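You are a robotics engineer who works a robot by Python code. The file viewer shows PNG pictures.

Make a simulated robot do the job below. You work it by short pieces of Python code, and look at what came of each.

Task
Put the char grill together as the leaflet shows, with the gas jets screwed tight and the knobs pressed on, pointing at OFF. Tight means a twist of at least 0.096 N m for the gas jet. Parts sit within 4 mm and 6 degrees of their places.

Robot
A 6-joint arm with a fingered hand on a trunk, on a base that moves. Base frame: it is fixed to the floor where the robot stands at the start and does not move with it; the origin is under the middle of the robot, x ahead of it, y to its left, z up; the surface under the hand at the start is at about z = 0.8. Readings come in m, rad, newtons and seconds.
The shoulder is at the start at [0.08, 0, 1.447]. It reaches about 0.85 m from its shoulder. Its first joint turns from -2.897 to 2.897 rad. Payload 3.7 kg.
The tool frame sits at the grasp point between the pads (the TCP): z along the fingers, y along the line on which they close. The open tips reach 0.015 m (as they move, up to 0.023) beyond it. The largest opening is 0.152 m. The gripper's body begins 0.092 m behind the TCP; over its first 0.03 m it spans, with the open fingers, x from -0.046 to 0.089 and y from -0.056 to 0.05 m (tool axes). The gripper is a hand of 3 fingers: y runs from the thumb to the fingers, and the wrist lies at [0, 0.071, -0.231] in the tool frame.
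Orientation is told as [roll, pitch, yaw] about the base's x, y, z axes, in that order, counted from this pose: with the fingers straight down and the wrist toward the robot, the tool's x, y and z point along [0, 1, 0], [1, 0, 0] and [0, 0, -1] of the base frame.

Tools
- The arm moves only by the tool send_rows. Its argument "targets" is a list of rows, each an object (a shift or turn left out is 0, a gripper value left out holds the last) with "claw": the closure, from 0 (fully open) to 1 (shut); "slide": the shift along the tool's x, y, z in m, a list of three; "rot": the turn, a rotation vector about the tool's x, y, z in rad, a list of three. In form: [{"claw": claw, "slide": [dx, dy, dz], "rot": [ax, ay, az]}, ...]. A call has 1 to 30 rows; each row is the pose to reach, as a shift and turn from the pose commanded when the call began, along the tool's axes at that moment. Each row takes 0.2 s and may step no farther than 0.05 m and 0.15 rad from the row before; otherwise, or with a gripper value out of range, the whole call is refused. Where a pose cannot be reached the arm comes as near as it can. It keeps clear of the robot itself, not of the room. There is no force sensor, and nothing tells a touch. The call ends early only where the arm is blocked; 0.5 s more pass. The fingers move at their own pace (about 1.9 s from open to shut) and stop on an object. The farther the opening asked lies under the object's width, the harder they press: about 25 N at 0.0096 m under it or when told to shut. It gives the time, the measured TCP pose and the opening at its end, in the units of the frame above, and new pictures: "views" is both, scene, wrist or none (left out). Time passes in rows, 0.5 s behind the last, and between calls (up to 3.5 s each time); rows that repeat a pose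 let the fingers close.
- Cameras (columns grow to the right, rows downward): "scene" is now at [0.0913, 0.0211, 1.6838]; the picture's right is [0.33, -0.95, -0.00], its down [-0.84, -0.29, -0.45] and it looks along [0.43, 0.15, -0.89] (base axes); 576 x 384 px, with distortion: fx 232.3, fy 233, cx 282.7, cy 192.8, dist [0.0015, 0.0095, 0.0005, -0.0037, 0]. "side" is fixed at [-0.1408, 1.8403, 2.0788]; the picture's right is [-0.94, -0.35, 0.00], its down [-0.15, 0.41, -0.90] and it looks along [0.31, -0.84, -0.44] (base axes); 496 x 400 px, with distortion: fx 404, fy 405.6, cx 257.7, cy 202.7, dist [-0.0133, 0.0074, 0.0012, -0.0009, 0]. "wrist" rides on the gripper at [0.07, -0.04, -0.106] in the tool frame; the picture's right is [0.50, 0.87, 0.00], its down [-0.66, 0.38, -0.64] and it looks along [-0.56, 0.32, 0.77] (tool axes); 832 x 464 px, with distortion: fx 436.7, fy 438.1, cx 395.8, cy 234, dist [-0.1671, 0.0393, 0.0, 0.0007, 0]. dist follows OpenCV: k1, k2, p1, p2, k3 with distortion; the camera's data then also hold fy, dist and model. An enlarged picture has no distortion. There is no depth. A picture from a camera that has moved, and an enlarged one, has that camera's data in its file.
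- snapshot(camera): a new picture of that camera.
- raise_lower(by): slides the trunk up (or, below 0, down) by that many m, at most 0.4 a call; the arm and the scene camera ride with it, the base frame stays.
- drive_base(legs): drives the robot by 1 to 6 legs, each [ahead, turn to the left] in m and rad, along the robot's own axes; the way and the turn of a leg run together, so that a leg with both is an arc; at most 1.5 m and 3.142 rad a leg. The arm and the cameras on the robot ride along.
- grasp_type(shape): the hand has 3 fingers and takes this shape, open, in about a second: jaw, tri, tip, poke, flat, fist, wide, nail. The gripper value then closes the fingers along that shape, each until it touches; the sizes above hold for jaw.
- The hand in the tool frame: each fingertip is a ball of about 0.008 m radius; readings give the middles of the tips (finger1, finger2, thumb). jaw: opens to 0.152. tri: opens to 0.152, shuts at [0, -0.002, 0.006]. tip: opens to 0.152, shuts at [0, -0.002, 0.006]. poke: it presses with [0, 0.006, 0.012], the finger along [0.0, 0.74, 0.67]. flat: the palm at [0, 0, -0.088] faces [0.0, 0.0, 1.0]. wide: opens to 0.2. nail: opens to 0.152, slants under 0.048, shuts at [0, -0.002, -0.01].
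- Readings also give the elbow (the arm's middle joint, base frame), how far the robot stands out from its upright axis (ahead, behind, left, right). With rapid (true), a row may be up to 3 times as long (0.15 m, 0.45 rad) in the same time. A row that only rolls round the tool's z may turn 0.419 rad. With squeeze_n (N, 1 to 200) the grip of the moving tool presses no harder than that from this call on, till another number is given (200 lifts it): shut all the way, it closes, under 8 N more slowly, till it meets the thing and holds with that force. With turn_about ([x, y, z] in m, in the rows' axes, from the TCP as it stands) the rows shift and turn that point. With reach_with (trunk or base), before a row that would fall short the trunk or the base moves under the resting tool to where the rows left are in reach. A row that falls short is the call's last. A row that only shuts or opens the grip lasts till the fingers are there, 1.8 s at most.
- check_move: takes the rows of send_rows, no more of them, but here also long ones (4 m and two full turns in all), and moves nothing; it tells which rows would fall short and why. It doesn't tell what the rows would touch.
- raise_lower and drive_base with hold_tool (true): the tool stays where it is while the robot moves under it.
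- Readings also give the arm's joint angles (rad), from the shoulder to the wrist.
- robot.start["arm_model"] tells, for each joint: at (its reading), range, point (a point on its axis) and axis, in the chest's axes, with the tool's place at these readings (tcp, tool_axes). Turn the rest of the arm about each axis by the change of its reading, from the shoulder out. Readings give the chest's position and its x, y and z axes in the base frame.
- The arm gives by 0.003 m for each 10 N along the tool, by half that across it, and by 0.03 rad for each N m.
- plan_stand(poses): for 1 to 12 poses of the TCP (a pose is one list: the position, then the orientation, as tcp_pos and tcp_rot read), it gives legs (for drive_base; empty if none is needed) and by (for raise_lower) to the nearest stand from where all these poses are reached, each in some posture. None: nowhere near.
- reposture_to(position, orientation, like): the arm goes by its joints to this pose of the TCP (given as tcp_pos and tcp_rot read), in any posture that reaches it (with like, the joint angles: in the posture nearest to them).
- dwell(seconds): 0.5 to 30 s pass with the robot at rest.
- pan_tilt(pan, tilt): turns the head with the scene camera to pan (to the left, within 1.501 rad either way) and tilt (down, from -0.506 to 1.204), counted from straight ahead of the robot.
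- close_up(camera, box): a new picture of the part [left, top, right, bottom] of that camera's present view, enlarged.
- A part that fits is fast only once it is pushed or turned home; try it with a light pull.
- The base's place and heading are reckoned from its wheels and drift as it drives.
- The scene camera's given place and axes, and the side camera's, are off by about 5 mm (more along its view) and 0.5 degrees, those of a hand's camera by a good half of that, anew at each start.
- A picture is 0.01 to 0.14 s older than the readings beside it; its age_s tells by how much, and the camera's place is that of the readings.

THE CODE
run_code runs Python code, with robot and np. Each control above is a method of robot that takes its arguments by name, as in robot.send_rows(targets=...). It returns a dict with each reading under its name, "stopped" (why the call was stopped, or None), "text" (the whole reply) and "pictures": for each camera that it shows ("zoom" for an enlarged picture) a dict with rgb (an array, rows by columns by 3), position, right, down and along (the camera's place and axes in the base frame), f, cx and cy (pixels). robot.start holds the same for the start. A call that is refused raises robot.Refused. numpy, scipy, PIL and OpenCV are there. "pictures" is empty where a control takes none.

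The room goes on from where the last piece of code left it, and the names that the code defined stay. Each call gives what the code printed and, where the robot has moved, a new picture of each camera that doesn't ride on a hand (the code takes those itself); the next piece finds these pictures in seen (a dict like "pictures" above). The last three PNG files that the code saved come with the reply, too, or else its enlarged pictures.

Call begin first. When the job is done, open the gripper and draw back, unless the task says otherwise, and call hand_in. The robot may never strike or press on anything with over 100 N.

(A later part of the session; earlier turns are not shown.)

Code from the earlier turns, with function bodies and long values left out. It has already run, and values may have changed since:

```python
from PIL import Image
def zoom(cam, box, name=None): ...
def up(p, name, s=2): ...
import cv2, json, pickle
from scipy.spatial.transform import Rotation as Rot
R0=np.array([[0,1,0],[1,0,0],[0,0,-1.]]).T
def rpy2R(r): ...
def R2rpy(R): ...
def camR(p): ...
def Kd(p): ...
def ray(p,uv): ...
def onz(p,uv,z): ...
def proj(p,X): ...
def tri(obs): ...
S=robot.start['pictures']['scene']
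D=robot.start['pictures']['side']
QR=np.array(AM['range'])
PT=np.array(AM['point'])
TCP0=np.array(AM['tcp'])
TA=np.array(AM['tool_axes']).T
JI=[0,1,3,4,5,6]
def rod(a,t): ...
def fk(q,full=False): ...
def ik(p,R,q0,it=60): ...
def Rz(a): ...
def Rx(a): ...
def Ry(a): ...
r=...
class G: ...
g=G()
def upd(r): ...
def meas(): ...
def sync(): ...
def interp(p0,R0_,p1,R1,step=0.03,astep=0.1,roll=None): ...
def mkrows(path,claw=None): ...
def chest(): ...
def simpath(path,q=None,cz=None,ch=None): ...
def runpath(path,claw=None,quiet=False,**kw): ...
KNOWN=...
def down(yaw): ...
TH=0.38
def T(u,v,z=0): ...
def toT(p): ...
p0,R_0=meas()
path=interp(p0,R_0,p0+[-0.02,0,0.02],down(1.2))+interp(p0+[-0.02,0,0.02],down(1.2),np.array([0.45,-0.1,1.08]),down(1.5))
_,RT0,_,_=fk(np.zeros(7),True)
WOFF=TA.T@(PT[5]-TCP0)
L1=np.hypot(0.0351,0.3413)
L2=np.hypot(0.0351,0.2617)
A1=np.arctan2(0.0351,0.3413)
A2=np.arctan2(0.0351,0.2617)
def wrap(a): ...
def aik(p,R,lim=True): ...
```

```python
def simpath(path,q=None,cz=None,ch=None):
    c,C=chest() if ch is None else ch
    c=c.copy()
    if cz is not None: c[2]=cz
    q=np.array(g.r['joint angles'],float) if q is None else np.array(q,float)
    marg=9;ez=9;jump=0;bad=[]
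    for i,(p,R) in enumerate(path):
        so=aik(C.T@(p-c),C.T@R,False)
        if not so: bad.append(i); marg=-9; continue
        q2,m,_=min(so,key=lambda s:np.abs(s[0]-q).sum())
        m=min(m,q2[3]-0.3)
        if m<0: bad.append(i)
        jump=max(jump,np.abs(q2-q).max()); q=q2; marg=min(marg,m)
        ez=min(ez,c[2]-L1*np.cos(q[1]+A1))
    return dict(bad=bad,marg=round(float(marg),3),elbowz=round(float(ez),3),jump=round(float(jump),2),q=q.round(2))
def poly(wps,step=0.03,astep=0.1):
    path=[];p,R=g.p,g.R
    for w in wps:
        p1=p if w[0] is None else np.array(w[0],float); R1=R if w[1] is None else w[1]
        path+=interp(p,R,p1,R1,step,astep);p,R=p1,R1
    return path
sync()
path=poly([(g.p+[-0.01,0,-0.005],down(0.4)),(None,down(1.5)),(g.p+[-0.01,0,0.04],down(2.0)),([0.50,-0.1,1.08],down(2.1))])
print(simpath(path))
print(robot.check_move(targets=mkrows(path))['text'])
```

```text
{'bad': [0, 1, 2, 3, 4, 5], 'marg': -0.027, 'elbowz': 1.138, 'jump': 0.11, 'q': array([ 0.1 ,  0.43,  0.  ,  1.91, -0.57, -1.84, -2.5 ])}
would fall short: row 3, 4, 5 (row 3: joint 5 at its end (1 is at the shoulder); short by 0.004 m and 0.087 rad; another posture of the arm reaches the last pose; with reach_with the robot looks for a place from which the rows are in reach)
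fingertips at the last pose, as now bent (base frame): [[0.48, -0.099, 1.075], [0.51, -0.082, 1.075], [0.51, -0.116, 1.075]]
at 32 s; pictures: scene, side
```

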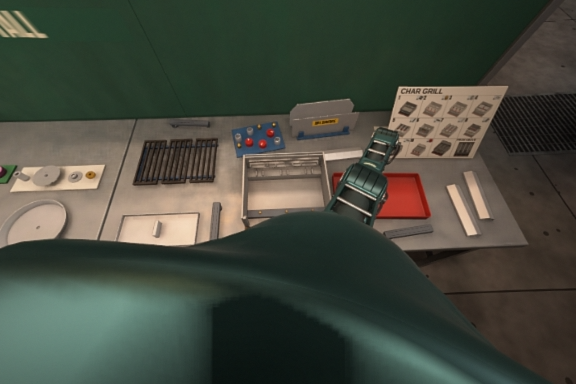

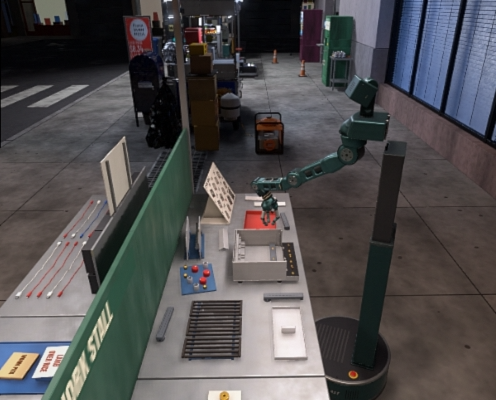

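```python
def go(*wps,step=0.03,astep=0.1,claw=None,quiet=False,force=False,**kw):
    path=poly(wps,step,astep)
    s=simpath(path)
    if (s['bad'] or s['jump']>0.6) and not force: raise RuntimeError('plan: %s'%s)
    return runpath(path,claw,quiet,**kw)
wps=[(g.p+[0,0,0.01],Ry(-0.25)@down(0.05)),(g.p+[0,0,0.03],Ry(-0.25)@down(1.4)),(g.p+[-0.01,0,0.06],down(2.0)),([0.50,-0.1,1.08],down(2.1))]
path=poly(wps); print(simpath(path))
t=robot.check_move(targets=mkrows(path))['text']; print(t)
if 'would fall short' not in t: go(*wps,force=True)
```

```text
{'bad': [0, 1, 2, 3, 4, 5, 6, 7], 'marg': -0.125, 'elbowz': 1.134, 'jump': 0.33, 'q': array([ 0.1 ,  0.43,  0.  ,  1.91, -0.57, -1.84, -2.5 ])}
would fall short: row 1, 2, 3, 4, 5, 6, 7, 8, 9, 10, 11, 12, 13, 14, 15 (row 1: joint 5 at its end (1 is at the shoulder); short by 0.004 m and 0.087 rad; another posture of the arm reaches the last pose; with reach_with the robot looks for a place from which the rows are in reach)
fingertips at the last pose, as now bent (base frame): [[0.48, -0.099, 1.075], [0.51, -0.082, 1.075], [0.51, -0.116, 1.075]]
at 32 s; pictures: scene, side
```

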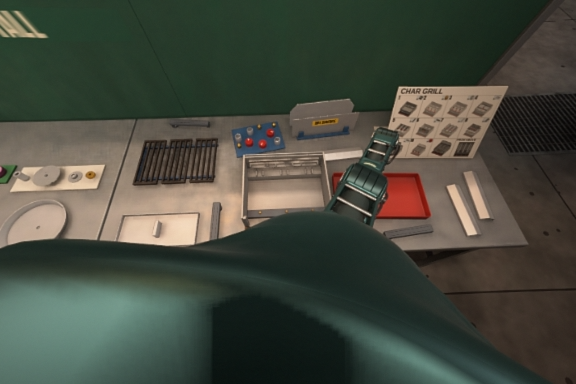

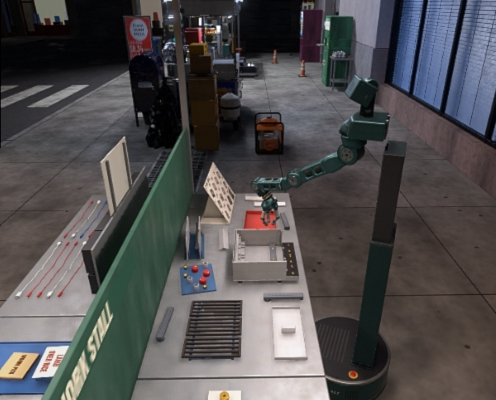

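```python
def wpath(wps,step=0.03,astep=0.1):
    path=[];W,R=g.p+g.R@WOFF,g.R
    for W1,R1 in wps:
        path+=[(w-r@WOFF,r) for w,r in interp(W,R,np.array(W1,float),R1,step,astep)];W,R=np.array(W1,float),R1
    return path
W=g.p+g.R@WOFF
path=wpath([(W,Ry(-0.12)@down(0.0)),(W,Ry(-0.12)@down(0.7)),(W+[-0.03,0,0.02],down(1.5)),(W+[-0.08,0.02,0.1],down(2.1))])
print(simpath(path)); print(np.array([toT(p) for p,_ in path]))
t=robot.check_move(targets=mkrows(path))['text']; print(t)
if 'would fall short' not in t: runpath(path)
```

```text
{'bad': [], 'marg': 0.074, 'elbowz': 1.165, 'jump': 0.13, 'q': array([ 0.23,  0.5 ,  0.  ,  1.54, -0.49, -1.52, -2.44])}
[[ 0.4528 -0.3109  0.9181]
 [ 0.4659 -0.3162  0.9151]
 [ 0.4637 -0.3229  0.9151]
 [ 0.462  -0.3298  0.9153]
 [ 0.4611 -0.3368  0.9155]
 [ 0.4609 -0.3438  0.9158]
 [ 0.4613 -0.3509  0.9161]
 [ 0.4625 -0.3578  0.9166]
 [ 0.4644 -0.3646  0.9171]
 [ 0.4611 -0.3671  0.9199]
 [ 0.4582 -0.3696  0.9227]
 [ 0.4556 -0.3721  0.9255]
 [ 0.4534 -0.3745  0.9283]
 [ 0.4515 -0.3768  0.931 ]
 [ 0.4499 -0.379   0.9338]
 [ 0.4486 -0.381   0.9365]
 [ 0.4475 -0.3829  0.9392]
 [ 0.4468 -0.3845  0.9419]
 [ 0.4468 -0.3811  0.9552]
 [ 0.4471 -0.377   0.9686]
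 [ 0.4475 -0.3722  0.9819]
 [ 0.448  -0.3668  0.9952]
 [ 0.4486 -0.3606  1.0086]
 [ 0.4491 -0.3537  1.0219]]
every row is in reach
fingertips at the last pose, as now bent (base frame): [[0.529, -0.161, 1.017], [0.558, -0.144, 1.017], [0.558, -0.178, 1.017]]
at [ 0.5487 -0.1617  1.022 ] rpy [0.    0.    2.102] d [0.4 0.2 0.1] da [0.    0.    0.002] w 0.0227 cz 1.4472
at 37 s; pictures: scene, side
```

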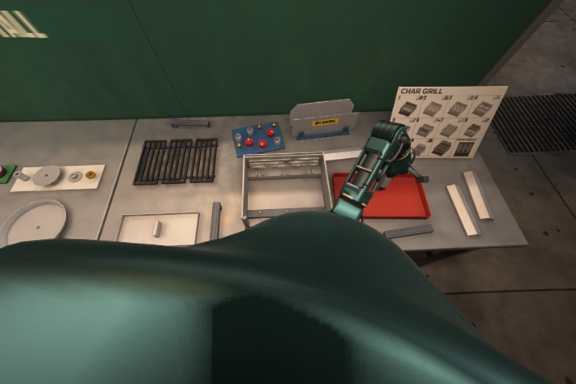

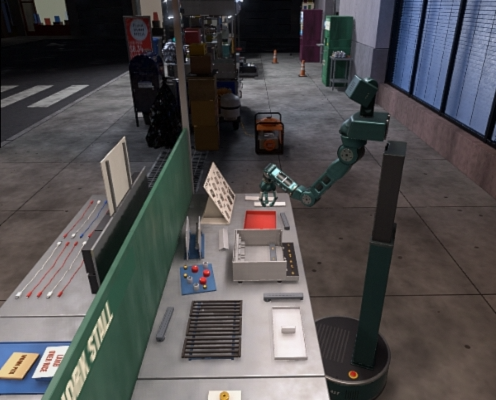

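```python
CAMP=np.array([0.07,-0.04,-0.106])
pw=robot.snapshot(camera='wrist')['pictures']['wrist']; mp,mR=meas()
CAMR=mR.T@camR(pw); CAMP=mR.T@(pw['position']-mp); print(CAMP,CAMR)
def lookpose(cam,tgt,q=None,wq=np.array([1,1,0,1,1,1,0.5])):
    cam=np.array(cam,float);a=np.array(tgt,float)-cam;a/=np.linalg.norm(a)
    x=np.cross(a,[0.01,0.02,1]);x/=np.linalg.norm(x);y=np.cross(a,x)
    c,C=chest(); q=np.array(g.r['joint angles']) if q is None else q; best=None
    for ro in np.radians(np.arange(0,360,5)):
        R=np.array([x,y,a]).T@Rz(ro)@CAMR.T; p=cam-R@CAMP
        for qq,m,k in aik(C.T@(p-c),C.T@R):
            if m>0.12 and k==(1,-1) and qq[3]>0.4 and qq[5]<-0.2:
                d=np.abs((qq-q)*wq).sum()
                if best is None or d<best[0]: best=(d,p,R,qq,ro)
    return best
def jpath(q1,dq=0.07):
    c,C=chest(); q0=np.array(g.r['joint angles'],float); n=int(np.ceil(np.abs(q1-q0).max()/dq))
    while True:
        P=[fk(q0+(q1-q0)*k/n) for k in range(0,n+1)]
        P=[(c+C@p,C@R) for p,R in P]
        if max(np.linalg.norm(P[i+1][0]-P[i][0]) for i in range(n))<0.04 and max(Rot.from_matrix(P[i+1][1].T@P[i][1]).magnitude() for i in range(n))<0.13: return P[1:]
        n+=1
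Lc=tri([(S,(445,122)),(D,(220,193))]);print(Lc,toT(Lc[0]))
for uv in [(388,158),(474,158),(398,87),(508,87)]: print(toT(onz(S,uv,0.8)))
```

```text
[ 0.0687 -0.0399 -0.1073] [[ 0.4991 -0.6629 -0.5581]
 [ 0.8665  0.3828  0.3203]
 [ 0.0013 -0.6435  0.7655]]
(array([ 0.9707, -0.3904,  0.9455]), [0.01223065842933618, 0.012230658429336046]) [ 0.7567 -0.7226  0.9455]
[ 0.7009 -0.5329  0.8   ]
[ 0.6819 -0.9312  0.8   ]
[ 1.1726 -0.7108  0.8   ]
[ 1.1378 -1.3134  0.8   ]
at 37 s; pictures: none, as the robot has not moved
```

```python
CAMP=np.array([0.07,-0.04,-0.106])
for cam in [T(0.48,-0.58,1.10),T(0.46,-0.55,1.12),T(0.45,-0.5,1.12)]:
    b=lookpose(cam,T(0.755,-0.72,0.94))
    if b is None: print(None);continue
    print(b[0],toT(b[1]),b[3],np.degrees(b[4]), toT(b[2][:,2]))
    path=jpath(b[3]); print(len(path),simpath(path),np.array([toT(p) for p,_ in path]).min(0),np.array([toT(p) for p,_ in path]).max(0))
```

```text
None
None
None
at 37 s; pictures: none, as the robot has not moved
```

```python
for cam in [T(0.42,-0.48,1.12),T(0.40,-0.45,1.12),T(0.38,-0.5,1.10),T(0.42,-0.42,1.12)]:
    b=lookpose(cam,T(0.755,-0.72,0.94))
    if b is None: print(None);continue
    print(b[0],toT(b[1]),b[3],np.degrees(b[4]), toT(b[2][:,2]))
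    path=jpath(b[3]); print(len(path),simpath(path),np.array([toT(p) for p,_ in path]).min(0),np.array([toT(p) for p,_ in path]).max(0))
```

```text
None
2.185331358235025 [ 0.4957 -0.5239  1.0642] [ 0.3753  0.9299  0.      0.7967 -0.67   -1.5248 -1.0888] 175.0 [ 0.3321 -0.3405 -0.8796]
20 {'bad': [], 'marg': 0.478, 'elbowz': 1.169, 'jump': 0.07, 'q': array([ 0.38,  0.93,  0.  ,  0.8 , -0.67, -1.53, -1.09])} [ 0.4551 -0.5239  1.0231] [ 0.5012 -0.3576  1.0643]
2.614536349060266 [ 0.4848 -0.5638  1.0482] [ 0.4173  0.8998  0.      0.7315 -0.7856 -1.25   -1.1653] 165.0 [ 0.3448 -0.4102 -0.8443]
19 {'bad': [], 'marg': 0.432, 'elbowz': 1.169, 'jump': 0.07, 'q': array([ 0.42,  0.9 ,  0.  ,  0.73, -0.79, -1.25, -1.17])} [ 0.4548 -0.5637  1.0213] [ 0.4903 -0.3614  1.0483]
2.2642272555386938 [ 0.5104 -0.5006  1.0645] [ 0.3688  0.9594  0.      0.7741 -0.5328 -1.6355 -0.9525] 185.0 [ 0.3797 -0.2836 -0.8806]
22 {'bad': [], 'marg': 0.371, 'elbowz': 1.169, 'jump': 0.07, 'q': array([ 0.37,  0.96,  0.  ,  0.77, -0.53, -1.64, -0.95])} [ 0.4557 -0.5005  1.023 ] [ 0.5163 -0.3553  1.0646]
at 37 s; pictures: none, as the robot has not moved
```

```python
def wshot(name=None):
    p=robot.snapshot(camera='wrist')['pictures']['wrist']; p['tcp']=meas()
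    if name: Image.fromarray(p['rgb']).save(name)
    return p
b=lookpose(T(0.40,-0.45,1.12),T(0.755,-0.72,0.94))
sync(); runpath(jpath(b[3]),claw=0.0)
p=wshot('a.png')
```

```text
at [ 0.655  -0.3022  1.0652] rpy [-0.479 -0.146  0.877] d [0.3 0.4 0.9] da [-0.001 -0.003 -0.004] w 0.1504 cz 1.4472
at 41 s; pictures: scene, side, a.png
```

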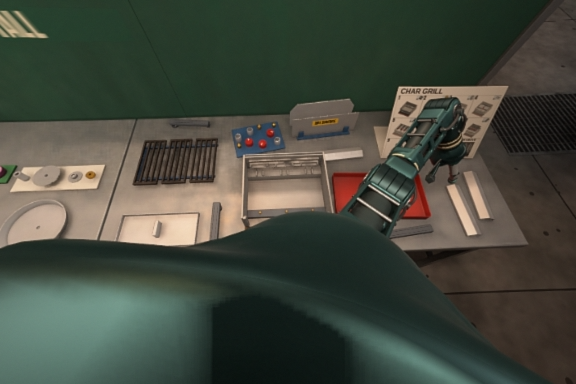

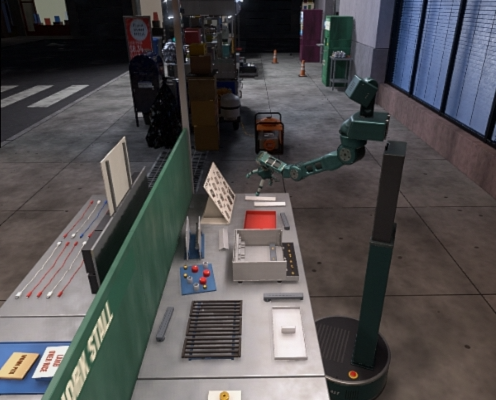

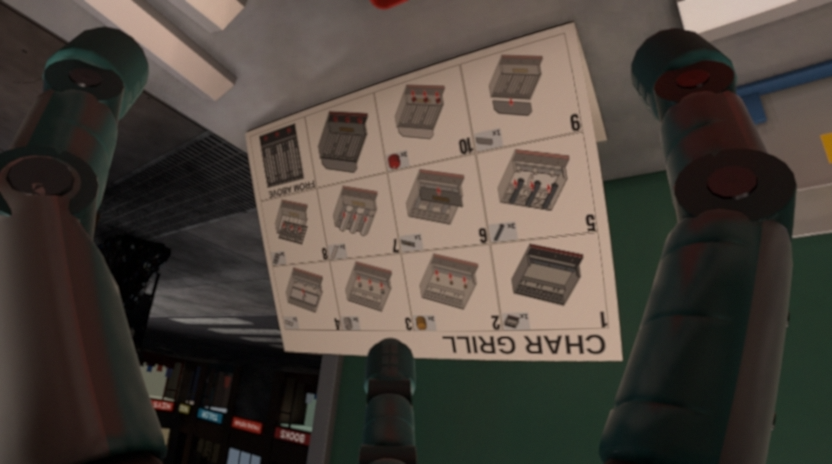

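```python
def zrot(box):
    p=zoom('wrist',box); return p['rgb'][::-1,::-1]
def sheet(ims,cols,name,s=1):
    h=max(i.shape[0] for i in ims);w=max(i.shape[1] for i in ims);rows=(len(ims)+cols-1)//cols
    O=np.zeros((h*rows,w*cols,3),np.uint8)
    for k,i in enumerate(ims): O[(k//cols)*h:(k//cols)*h+i.shape[0],(k%cols)*w:(k%cols)*w+i.shape[1]]=i
    if s!=1: O=cv2.resize(O,None,fx=s,fy=s,interpolation=cv2.INTER_CUBIC if s>1 else cv2.INTER_AREA)
    Image.fromarray(O).save(name)
def bx(c,h=42): return [c[0]-h,c[1]-h,c[0]+h,c[1]+h]
sheet([zrot(bx(c,h)) for c,h in [((547,283),48),((450,287),46),((368,290),42),((305,292),38)]],2,'a.png',1.4)
sheet([zrot(bx(c,h)) for c,h in [((533,190),52),((436,203),48),((356,215),44),((293,227),38)]],2,'b.png',1.4)
sheet([zrot(bx(c,h)) for c,h in [((516,95),52),((420,120),48),((343,140),42),((283,158),38)]],2,'c.png',1.4)
```

```text
at 41 s; pictures: none, as the robot has not moved
```

View /workdir/runs/start0/a.png

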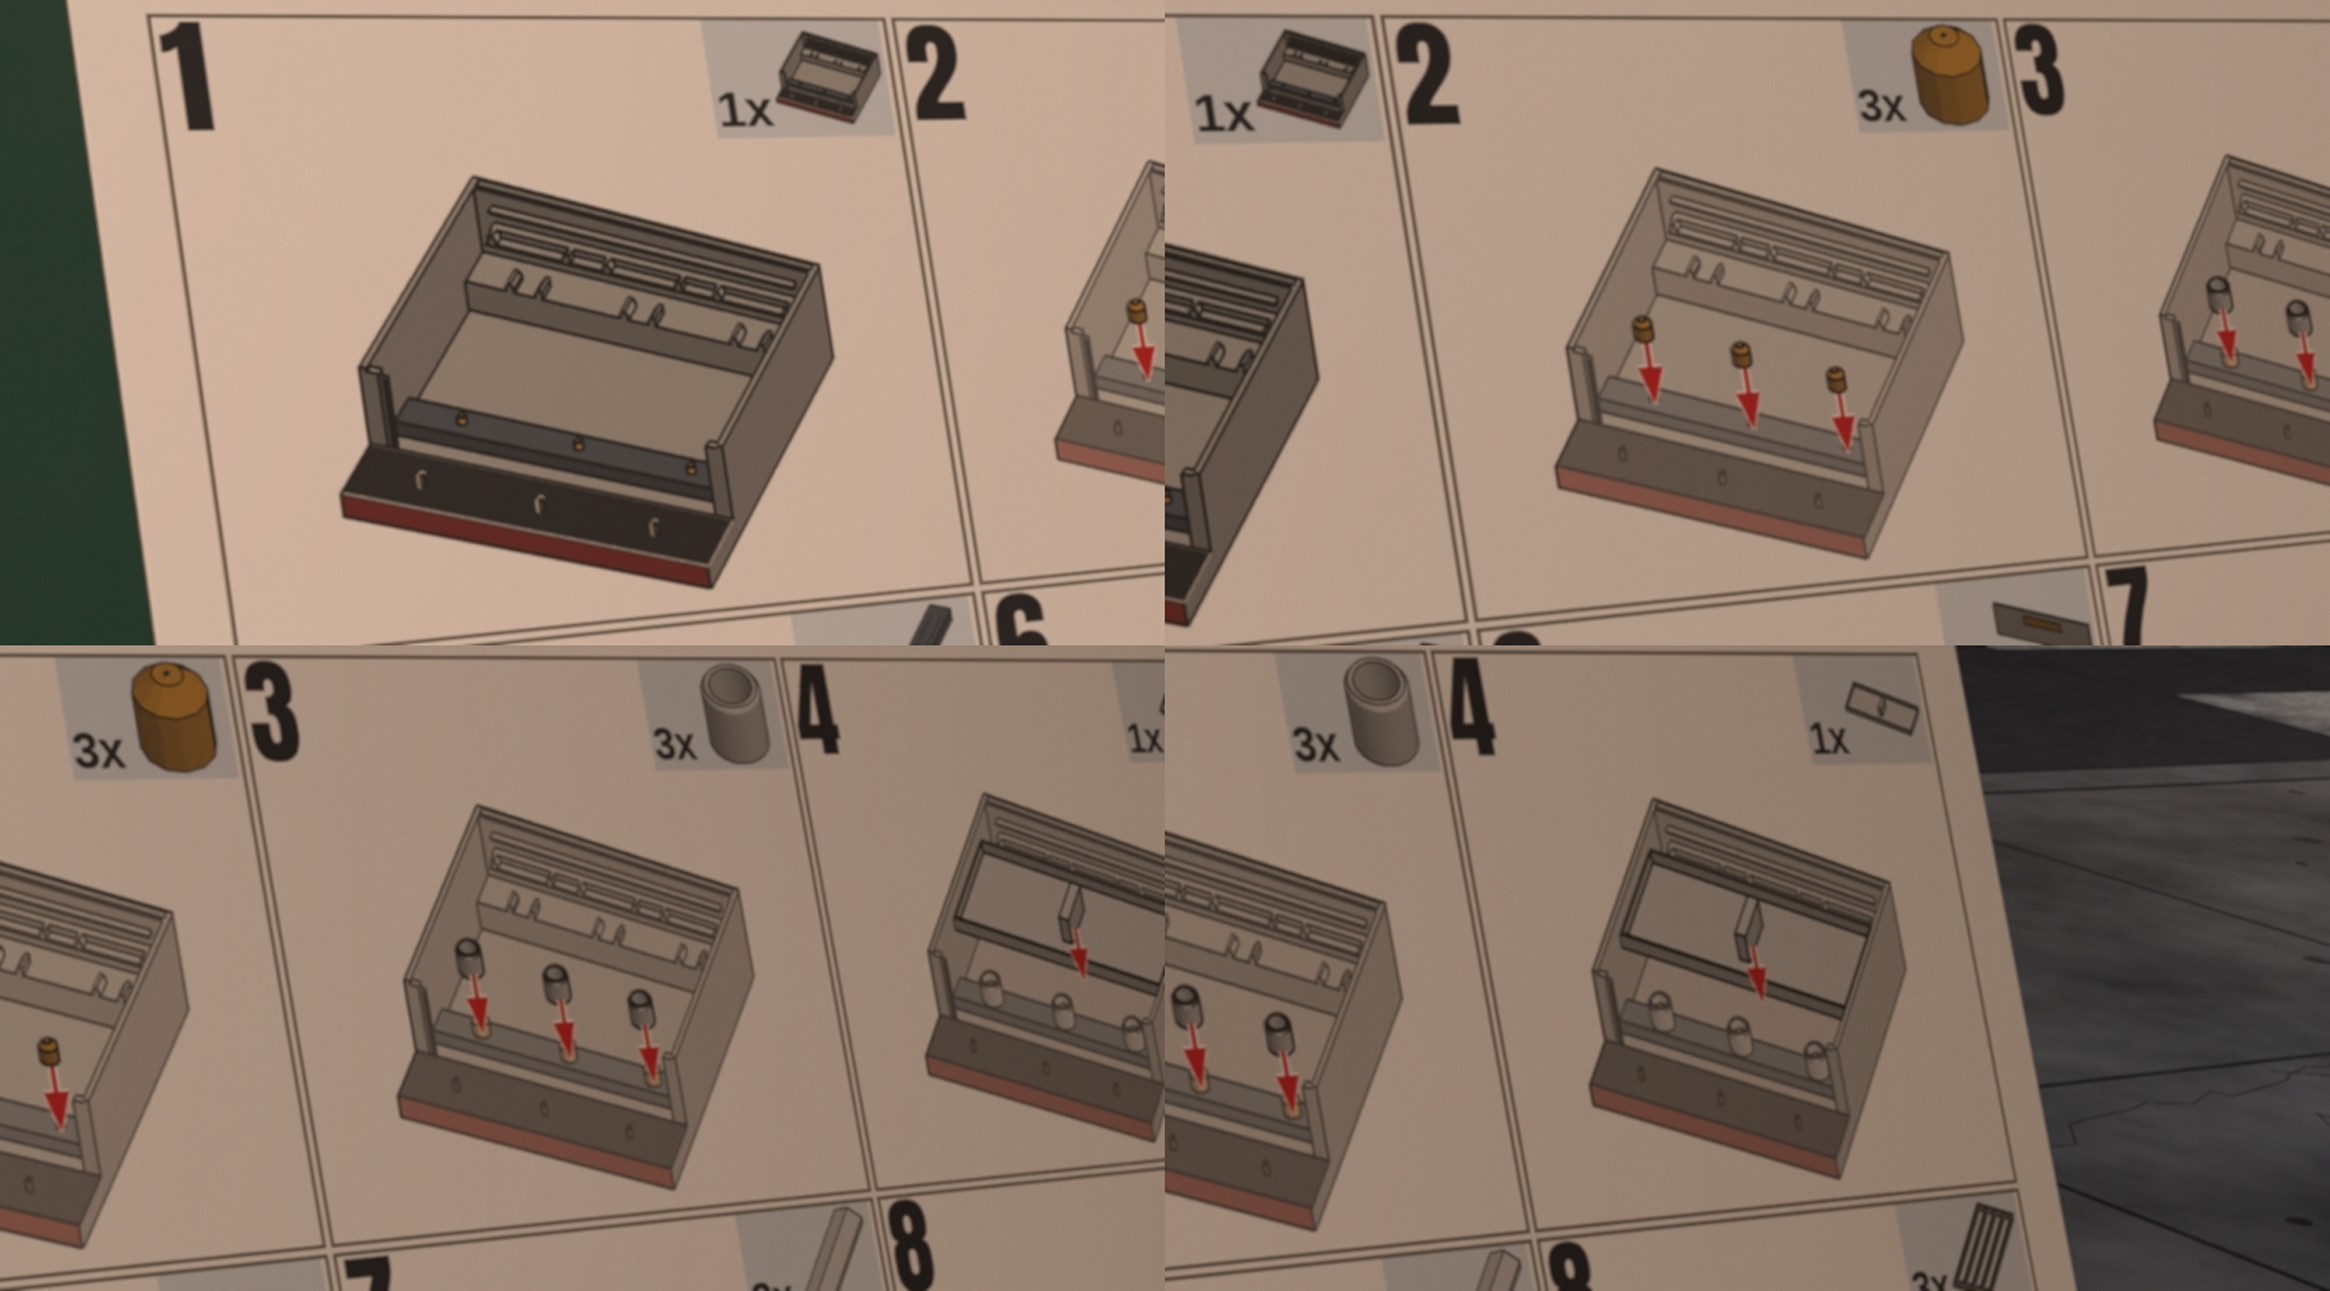

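View /workdir/runs/start0/b.png

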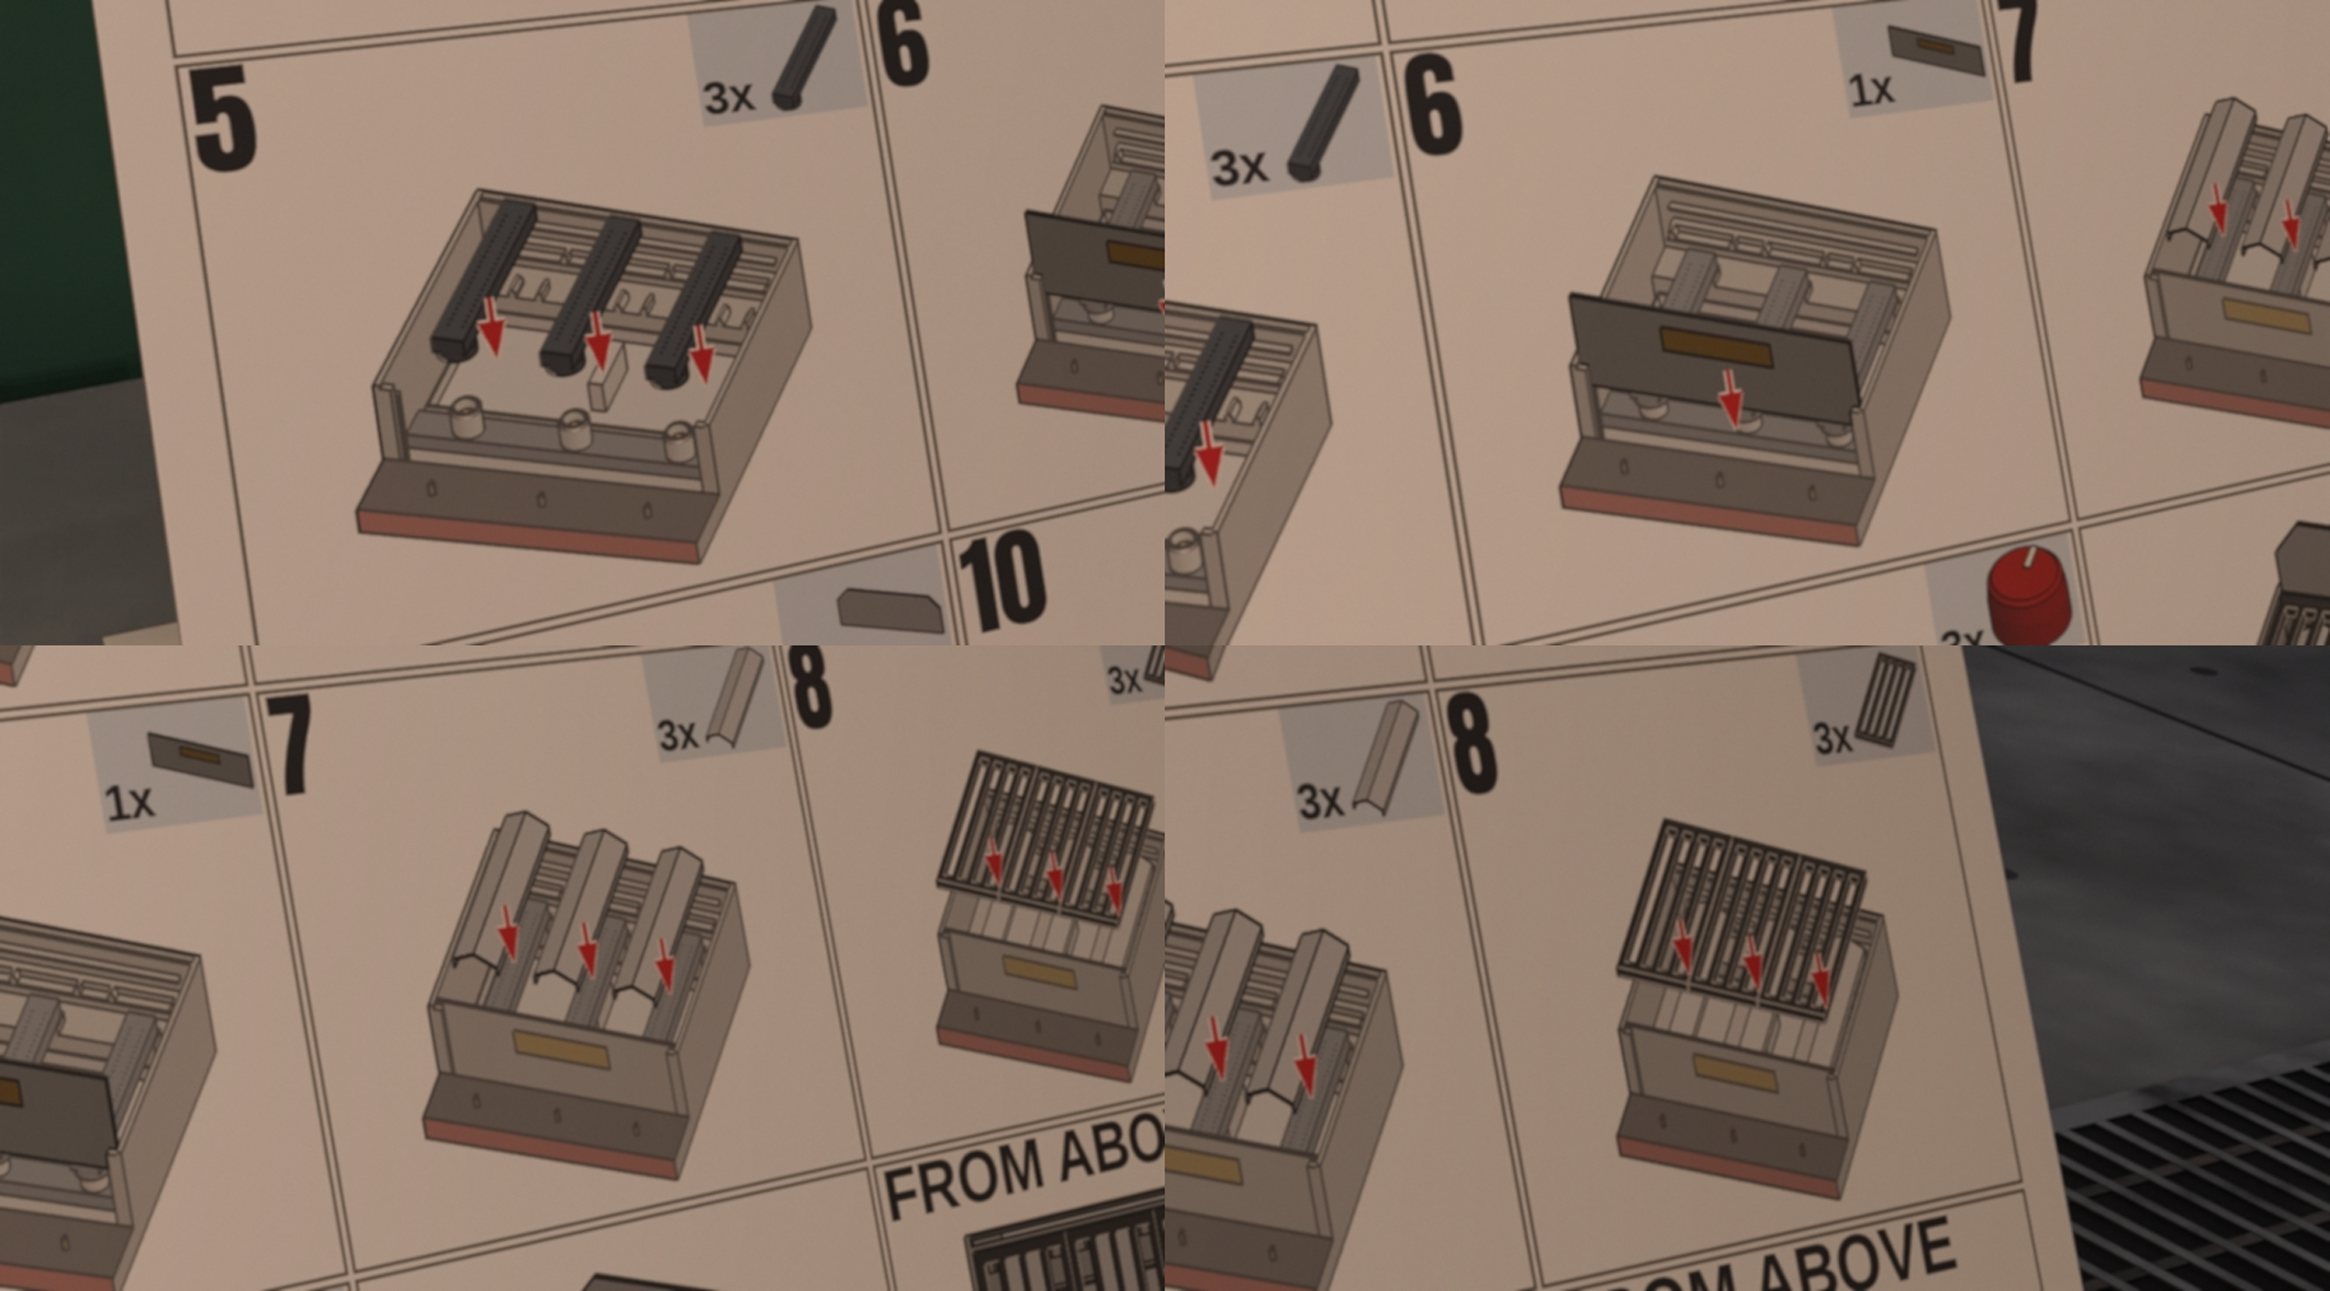

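View /workdir/runs/start0/c.png

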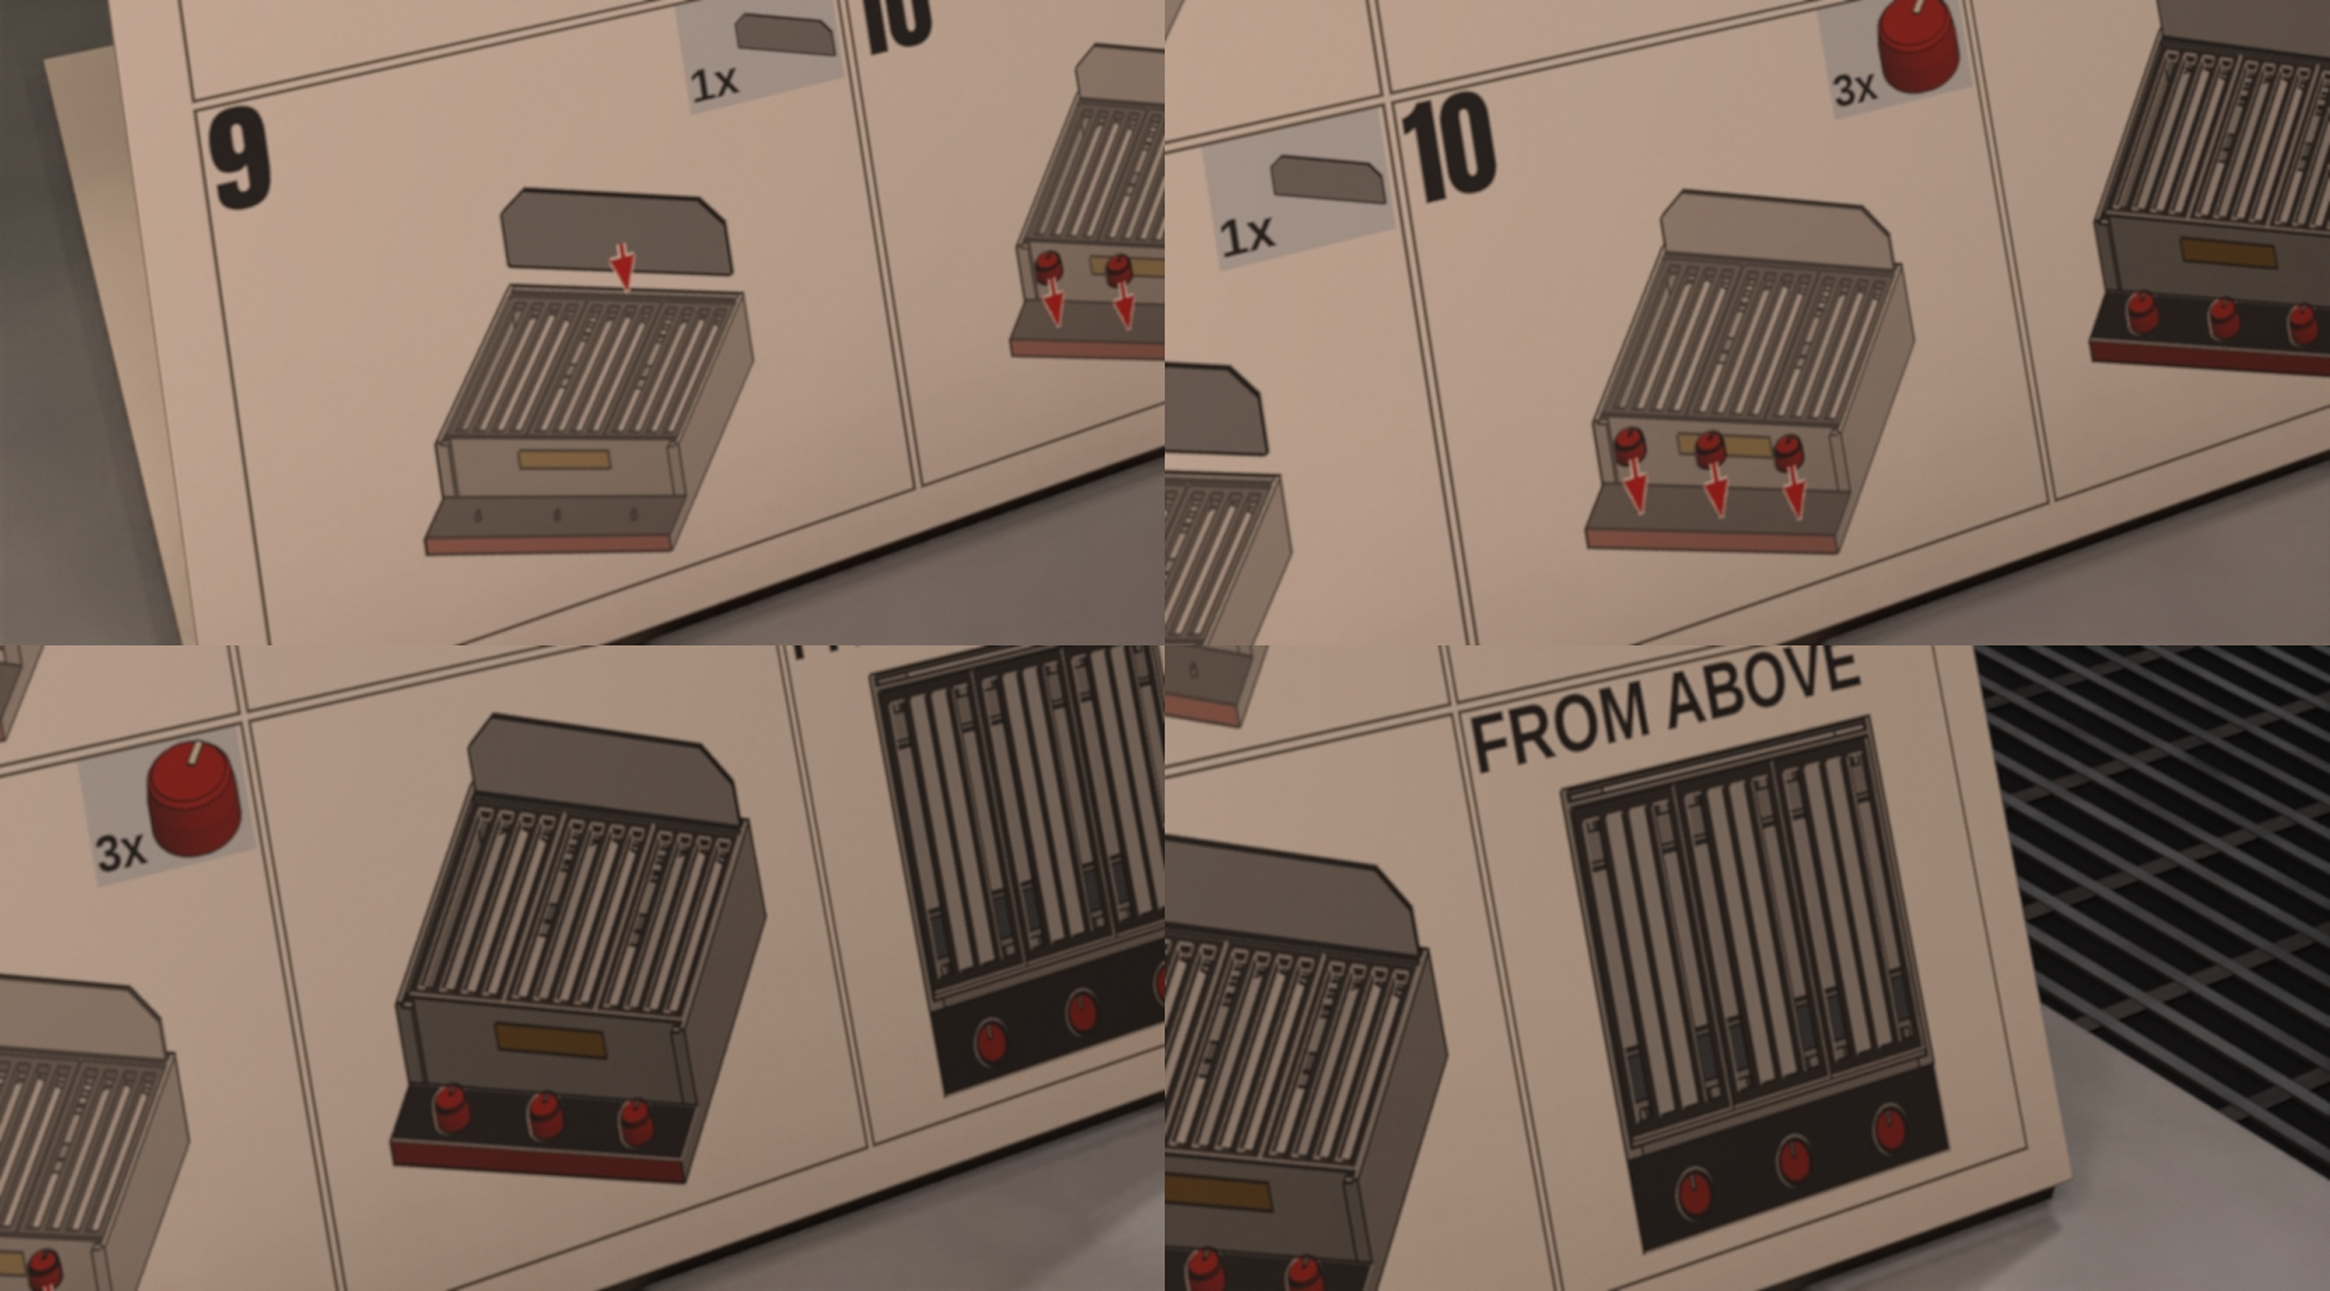

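```python
def fingerpts(p,R):
    P=np.array([[0.081,0.05,0.014],[-0.081,0.05,0.014],[0,-0.093,0.014],[0.089,-0.056,-0.092],[0,0,0.014]])
    return p+P@R.T
def lowest(path): return min(fingerpts(p,R)[:,2].min() for p,R in path)
def look(cam,tgt,zmin=0.985,claw=None):
    b=lookpose(cam,tgt)
    if b is None: raise RuntimeError('no look pose')
    path=jpath(b[3]); lo=lowest(path)
    if lo<zmin: raise RuntimeError('low %.3f'%lo)
    sync(); runpath(path,claw=claw); return wshot()
V=[]
V.append(look(T(0.46,-0.045,1.20),T(0.47,-0.045,0.85)))
Image.fromarray(V[-1]['rgb']).save('a.png')
```

```text
at [0.4466 0.1231 1.0669] rpy [0.614 0.344 2.635] d [-0.5 -0.8 -0.1] da [-0.006  0.004  0.002] w 0.1504 cz 1.4467
at 46 s; pictures: scene, side, a.png
```

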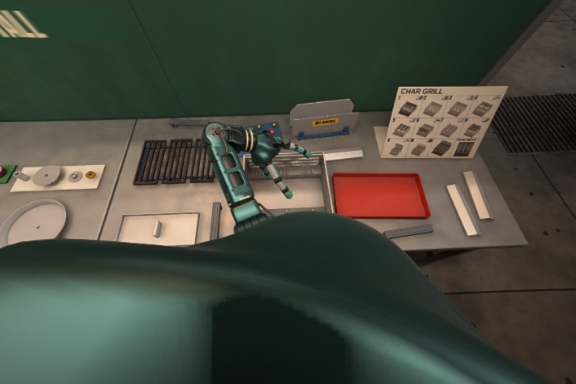

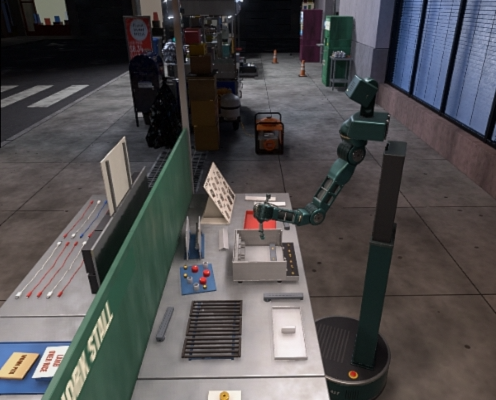

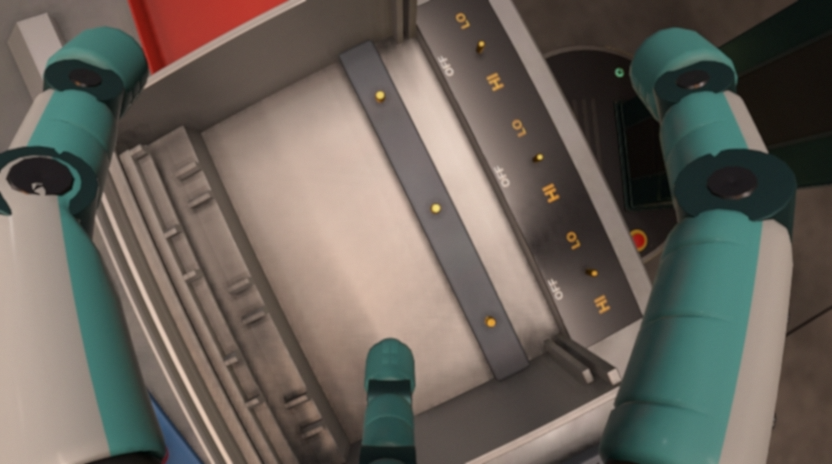

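```python
def lowarm(path):
    return min((p+R@WOFF)[2] for p,R in path)
for cam,tg in [(T(0.56,-0.10,1.16),T(0.38,-0.045,0.85)),(T(0.40,-0.20,1.14),T(0.40,-0.045,0.85)),(T(0.40,0.10,1.16),T(0.40,-0.045,0.85)),(T(0.30,-0.1,1.14),T(0.45,-0.045,0.85))]:
    b=lookpose(cam,tg)
    if b is None: print(None); continue
    path=jpath(b[3]); print(b[3],toT(b[1]),lowest(path),lowarm(path),simpath(path))
```

```text
[-0.585   0.6501  0.      1.1195 -0.9044 -1.7665 -2.8576] [ 0.4925 -0.0861  1.0461] 0.9848067964742581 1.2136922922219495 {'bad': [], 'marg': 0.144, 'elbowz': 1.162, 'jump': 0.06, 'q': array([-0.59,  0.65,  0.  ,  1.12, -0.9 , -1.77, -2.86])}
[-0.3114  0.2334  0.      1.9398 -0.6869 -1.8407 -2.7157] [ 0.3972 -0.1425  1.0199] 0.9792183196424663 1.2225702172092787 {'bad': [], 'marg': 0.129, 'elbowz': 1.123, 'jump': 0.07, 'q': array([-0.31,  0.23,  0.  ,  1.94, -0.69, -1.84, -2.72])}
[-1.2018  0.3095  0.      1.2954 -1.5582 -1.8449 -2.4892] [0.3998 0.0378 1.0423] 0.9500918553161766 1.1062048525648398 {'bad': [], 'marg': 0.13, 'elbowz': 1.132, 'jump': 0.06, 'q': array([-1.2 ,  0.31,  0.  ,  1.29, -1.56, -1.84, -2.49])}
[-0.7463 -0.0374  0.      2.1405 -1.1777 -1.8696 -2.1245] [ 0.3574 -0.0831  1.021 ] 0.9728105555676927 1.2029003628112807 {'bad': [], 'marg': 0.126, 'elbowz': 1.104, 'jump': 0.07, 'q': array([-0.75, -0.04,  0.  ,  2.14, -1.18, -1.87, -2.12])}
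at 46 s; pictures: none, as the robot has not moved
```

```python
V.append(look(T(0.56,-0.10,1.17),T(0.38,-0.045,0.85),0.98))
Image.fromarray(V[-1]['rgb']).save('a.png')
```

```text
at [0.4904 0.1011 1.0553] rpy [ 0.809 -0.18   2.876] d [-0.6 -1.9  0.2] da [0.008 0.005 0.002] w 0.1504 cz 1.4473
at 47 s; pictures: scene, side, a.png
```

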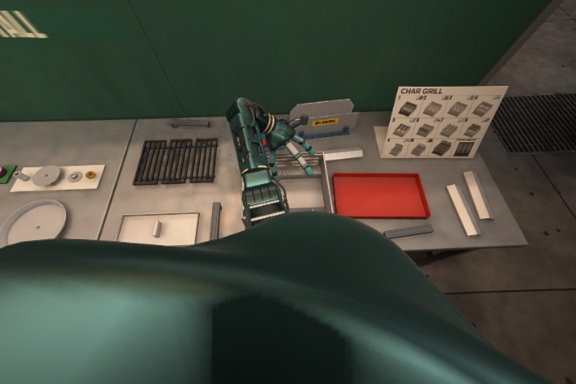

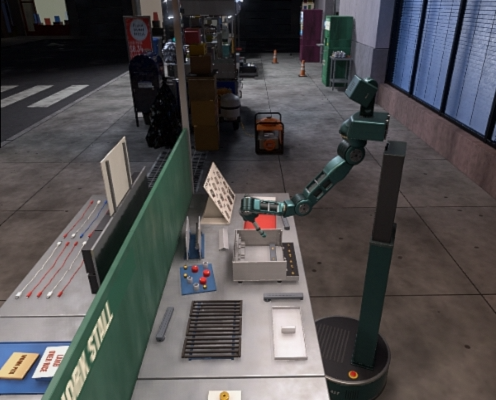

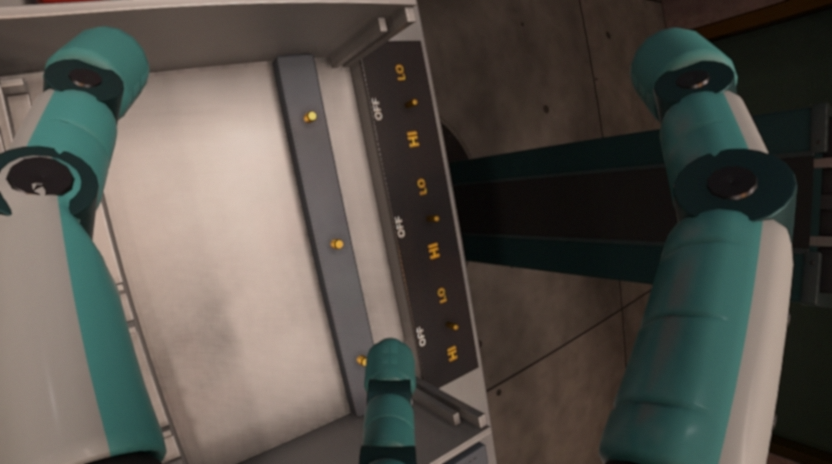

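```python
F0={'studR':[(380,95),(312,116)],'studM':[(436,208),(339,244)],'studL':[(491,322),(364,361)],
'stemR':[(481,44),(414,102)],'stemM':[(540,157),(436,218)],'stemL':[(594,272),(455,327)],
'LO_R':[(462,21),(400,72)],'HI_R':[(495,82),(413,139)],'OFF_R':[(447,66),(377,109)],
'LO_M':[(518,128),(421,186)],'HI_M':[(551,193),(434,251)],'OFF_M':[(502,176),(400,227)],
'LO_L':[(573,240),(441,295)],'HI_L':[(601,305),(452,353)],'OFF_L':[(556,289),(421,336)]}
X0={}
for k,(a,b) in F0.items():
    X,e=tri([(V[0],a),(V[1],b)]); X0[k]=X; print(k,toT(X),round(e[0]*1000,1))
def crop(p,c,h): 
    a=p['rgb']; H,W=a.shape[:2]; return a[:,max(0,W//2-H//2):W//2+H//2]
sheet([crop(zoom('wrist',bx((339,244),25)),0,0),crop(zoom('wrist',bx((432,218),25)),0,0)],2,'a.png')
z=zoom('wrist',bx((339,244),25)); print(z['rgb'].shape,z['f'],z['cx'],z['cy'])
```

```text
studR [ 0.4295 -0.1504  0.8516] 0.8
studM [ 0.4307 -0.0484  0.8518] 0.6
studL [0.4315 0.0544 0.8487] 0.6
stemR [ 0.3386 -0.1496  0.8596] 0.8
stemM [ 0.3386 -0.0473  0.8586] 0.5
stemL [0.3403 0.0549 0.8594] 1.1
LO_R [ 0.3388 -0.1787  0.8478] 0.4
HI_R [ 0.3394 -0.1191  0.8482] 0.6
OFF_R [ 0.3682 -0.1494  0.8461] 0.5
LO_M [ 0.3397 -0.0769  0.8466] 0.5
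HI_M [ 0.3403 -0.017   0.8483] 0.7
OFF_M [ 0.3709 -0.0473  0.8491] 0.8
LO_L [0.3398 0.0263 0.8453] 0.7
HI_L [0.3424 0.0847 0.8489] 0.1
OFF_L [0.3711 0.0554 0.8471] 0.5
(461, 832, 3) 4013.0 940.7 138.2
at 47 s; pictures: a.png
```

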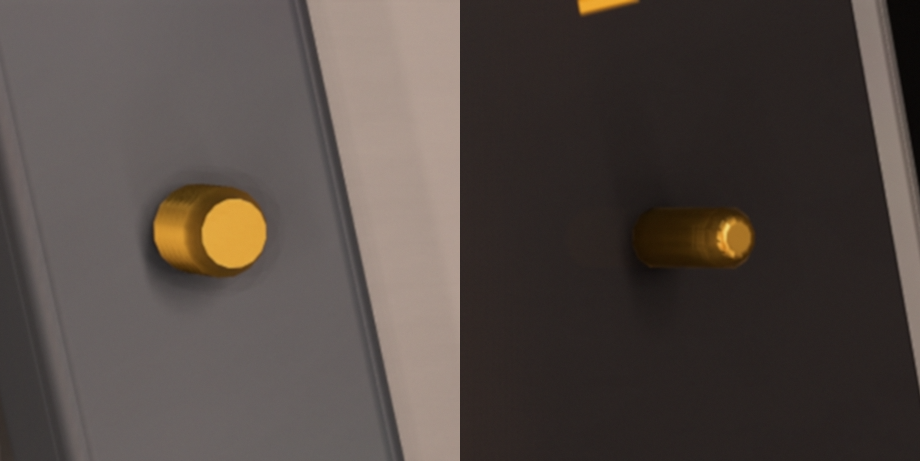

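```python
g.dt=np.zeros(3); g.dr=np.zeros(3)
def fix(p):
    if 'raw' not in p: p['raw']=(np.array(p['position'],float),camR(p))
    o,R=p['raw']; R2=R@Rot.from_rotvec(g.dr).as_matrix()
    p['position']=o+R@g.dt; p['right'],p['down'],p['along']=R2.T
    return p
def wshot(name=None):
    p=fix(robot.snapshot(camera='wrist')['pictures']['wrist']); p['tcp']=meas(); g.w=p
    if name: Image.fromarray(p['rgb']).save(name)
    return p
def wzoom(box):
    p=fix(zoom('wrist',box)); p['tcp']=meas(); return p
def inview(w,X,m=5):
    Xc=(np.array(X)-w['position'])@camR(w)
    if Xc[2]<0.02 or abs(Xc[0]/Xc[2])>1.15 or abs(Xc[1]/Xc[2])>0.7: return False
    u=proj(w,X)[0]; return m<u[0]<832-m and m<u[1]<464-m
def zoom_at(X,half,w=None):
    w=g.w if w is None else w
    u=proj(w,X)[0]; h=max(20,half*w['f']/np.linalg.norm(np.array(X)-w['position']))
    return wzoom([max(0,u[0]-h),max(0,u[1]-h),min(832,u[0]+h),min(464,u[1]+h)])
def ortho(p,c,half,res,ax=None):
    # picture laid on the plane through c; up = +u, left = +v
    hu,hv=(half,half) if np.isscalar(half) else half
    A=Rz(TH) if ax is None else ax
    nu,nv=int(round(2*hu/res)),int(round(2*hv/res))
    I,J=np.mgrid[0:nu,0:nv]
    P=np.array(c)+((nu-1)/2-I)[...,None]*res*A[:,0]+((nv-1)/2-J)[...,None]*res*A[:,1]
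    Xc=(P-p['position'])@camR(p); x=Xc[...,0]/Xc[...,2];y=Xc[...,1]/Xc[...,2]
    K,d=Kd(p); r2=x*x+y*y; f=1+d[0]*r2+d[1]*r2*r2
    xd=x*f+2*d[2]*x*y+d[3]*(r2+2*x*x); yd=y*f+d[2]*(r2+2*y*y)+2*d[3]*x*y
    mx=K[0,0]*xd+K[0,2];my=K[1,1]*yd+K[1,2]; mx[(Xc[...,2]<=0)|(r2>3)]=-10
    return cv2.remap(p['rgb'],mx.astype('f4'),my.astype('f4'),cv2.INTER_LINEAR),P
LET=[k for k in X0 if '_' in k]
for k in LET: X0[k][2]=0.8478
def letter(k,w=None):
    z=zoom_at(X0[k],0.02,w); im,P=ortho(z,X0[k],(0.010,0.016),0.0001)
    f=im.astype(float); 
    s=f[...,0]-(f[...,2] if k[0]!='O' else 0)
    lo,hi=np.percentile(s,30),np.percentile(s,95); m=(s>(lo+hi)/2).astype('u1')
    n,lab,st,ce=cv2.connectedComponentsWithStats(m); keep=np.zeros_like(m)
    for i in range(1,n):
        x,y,ww,hh,a=st[i]
        if a>300 and x>0 and y>0 and x+ww<m.shape[1] and y+hh<m.shape[0]: keep[lab==i]=1
    if keep.sum()==0: return None,0,im,z
    X=P[keep>0].mean(0); return X,int(keep.sum()),im,z
OBS=[]
def collect(tag):
    w=wshot(); ims=[];o=[]
    for k in LET:
        if not inview(w,X0[k],25): continue
        X,a,im,z=letter(k,w); ims.append(im)
        if X is not None: OBS.append(dict(tag=tag,k=k,raw=z['raw'],v=(X-z['position'])@camR(z),a=a)); o.append((k,a))
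    print(tag,o); return ims
ims=collect(0); sheet(ims,3,'a.png')
```

```text
0 [('LO_R', 4439), ('HI_R', 7038), ('OFF_R', 5566), ('LO_M', 4453), ('HI_M', 6816), ('OFF_M', 5549), ('LO_L', 4537), ('HI_L', 7085), ('OFF_L', 5658)]
at 47 s; pictures: a.png
```

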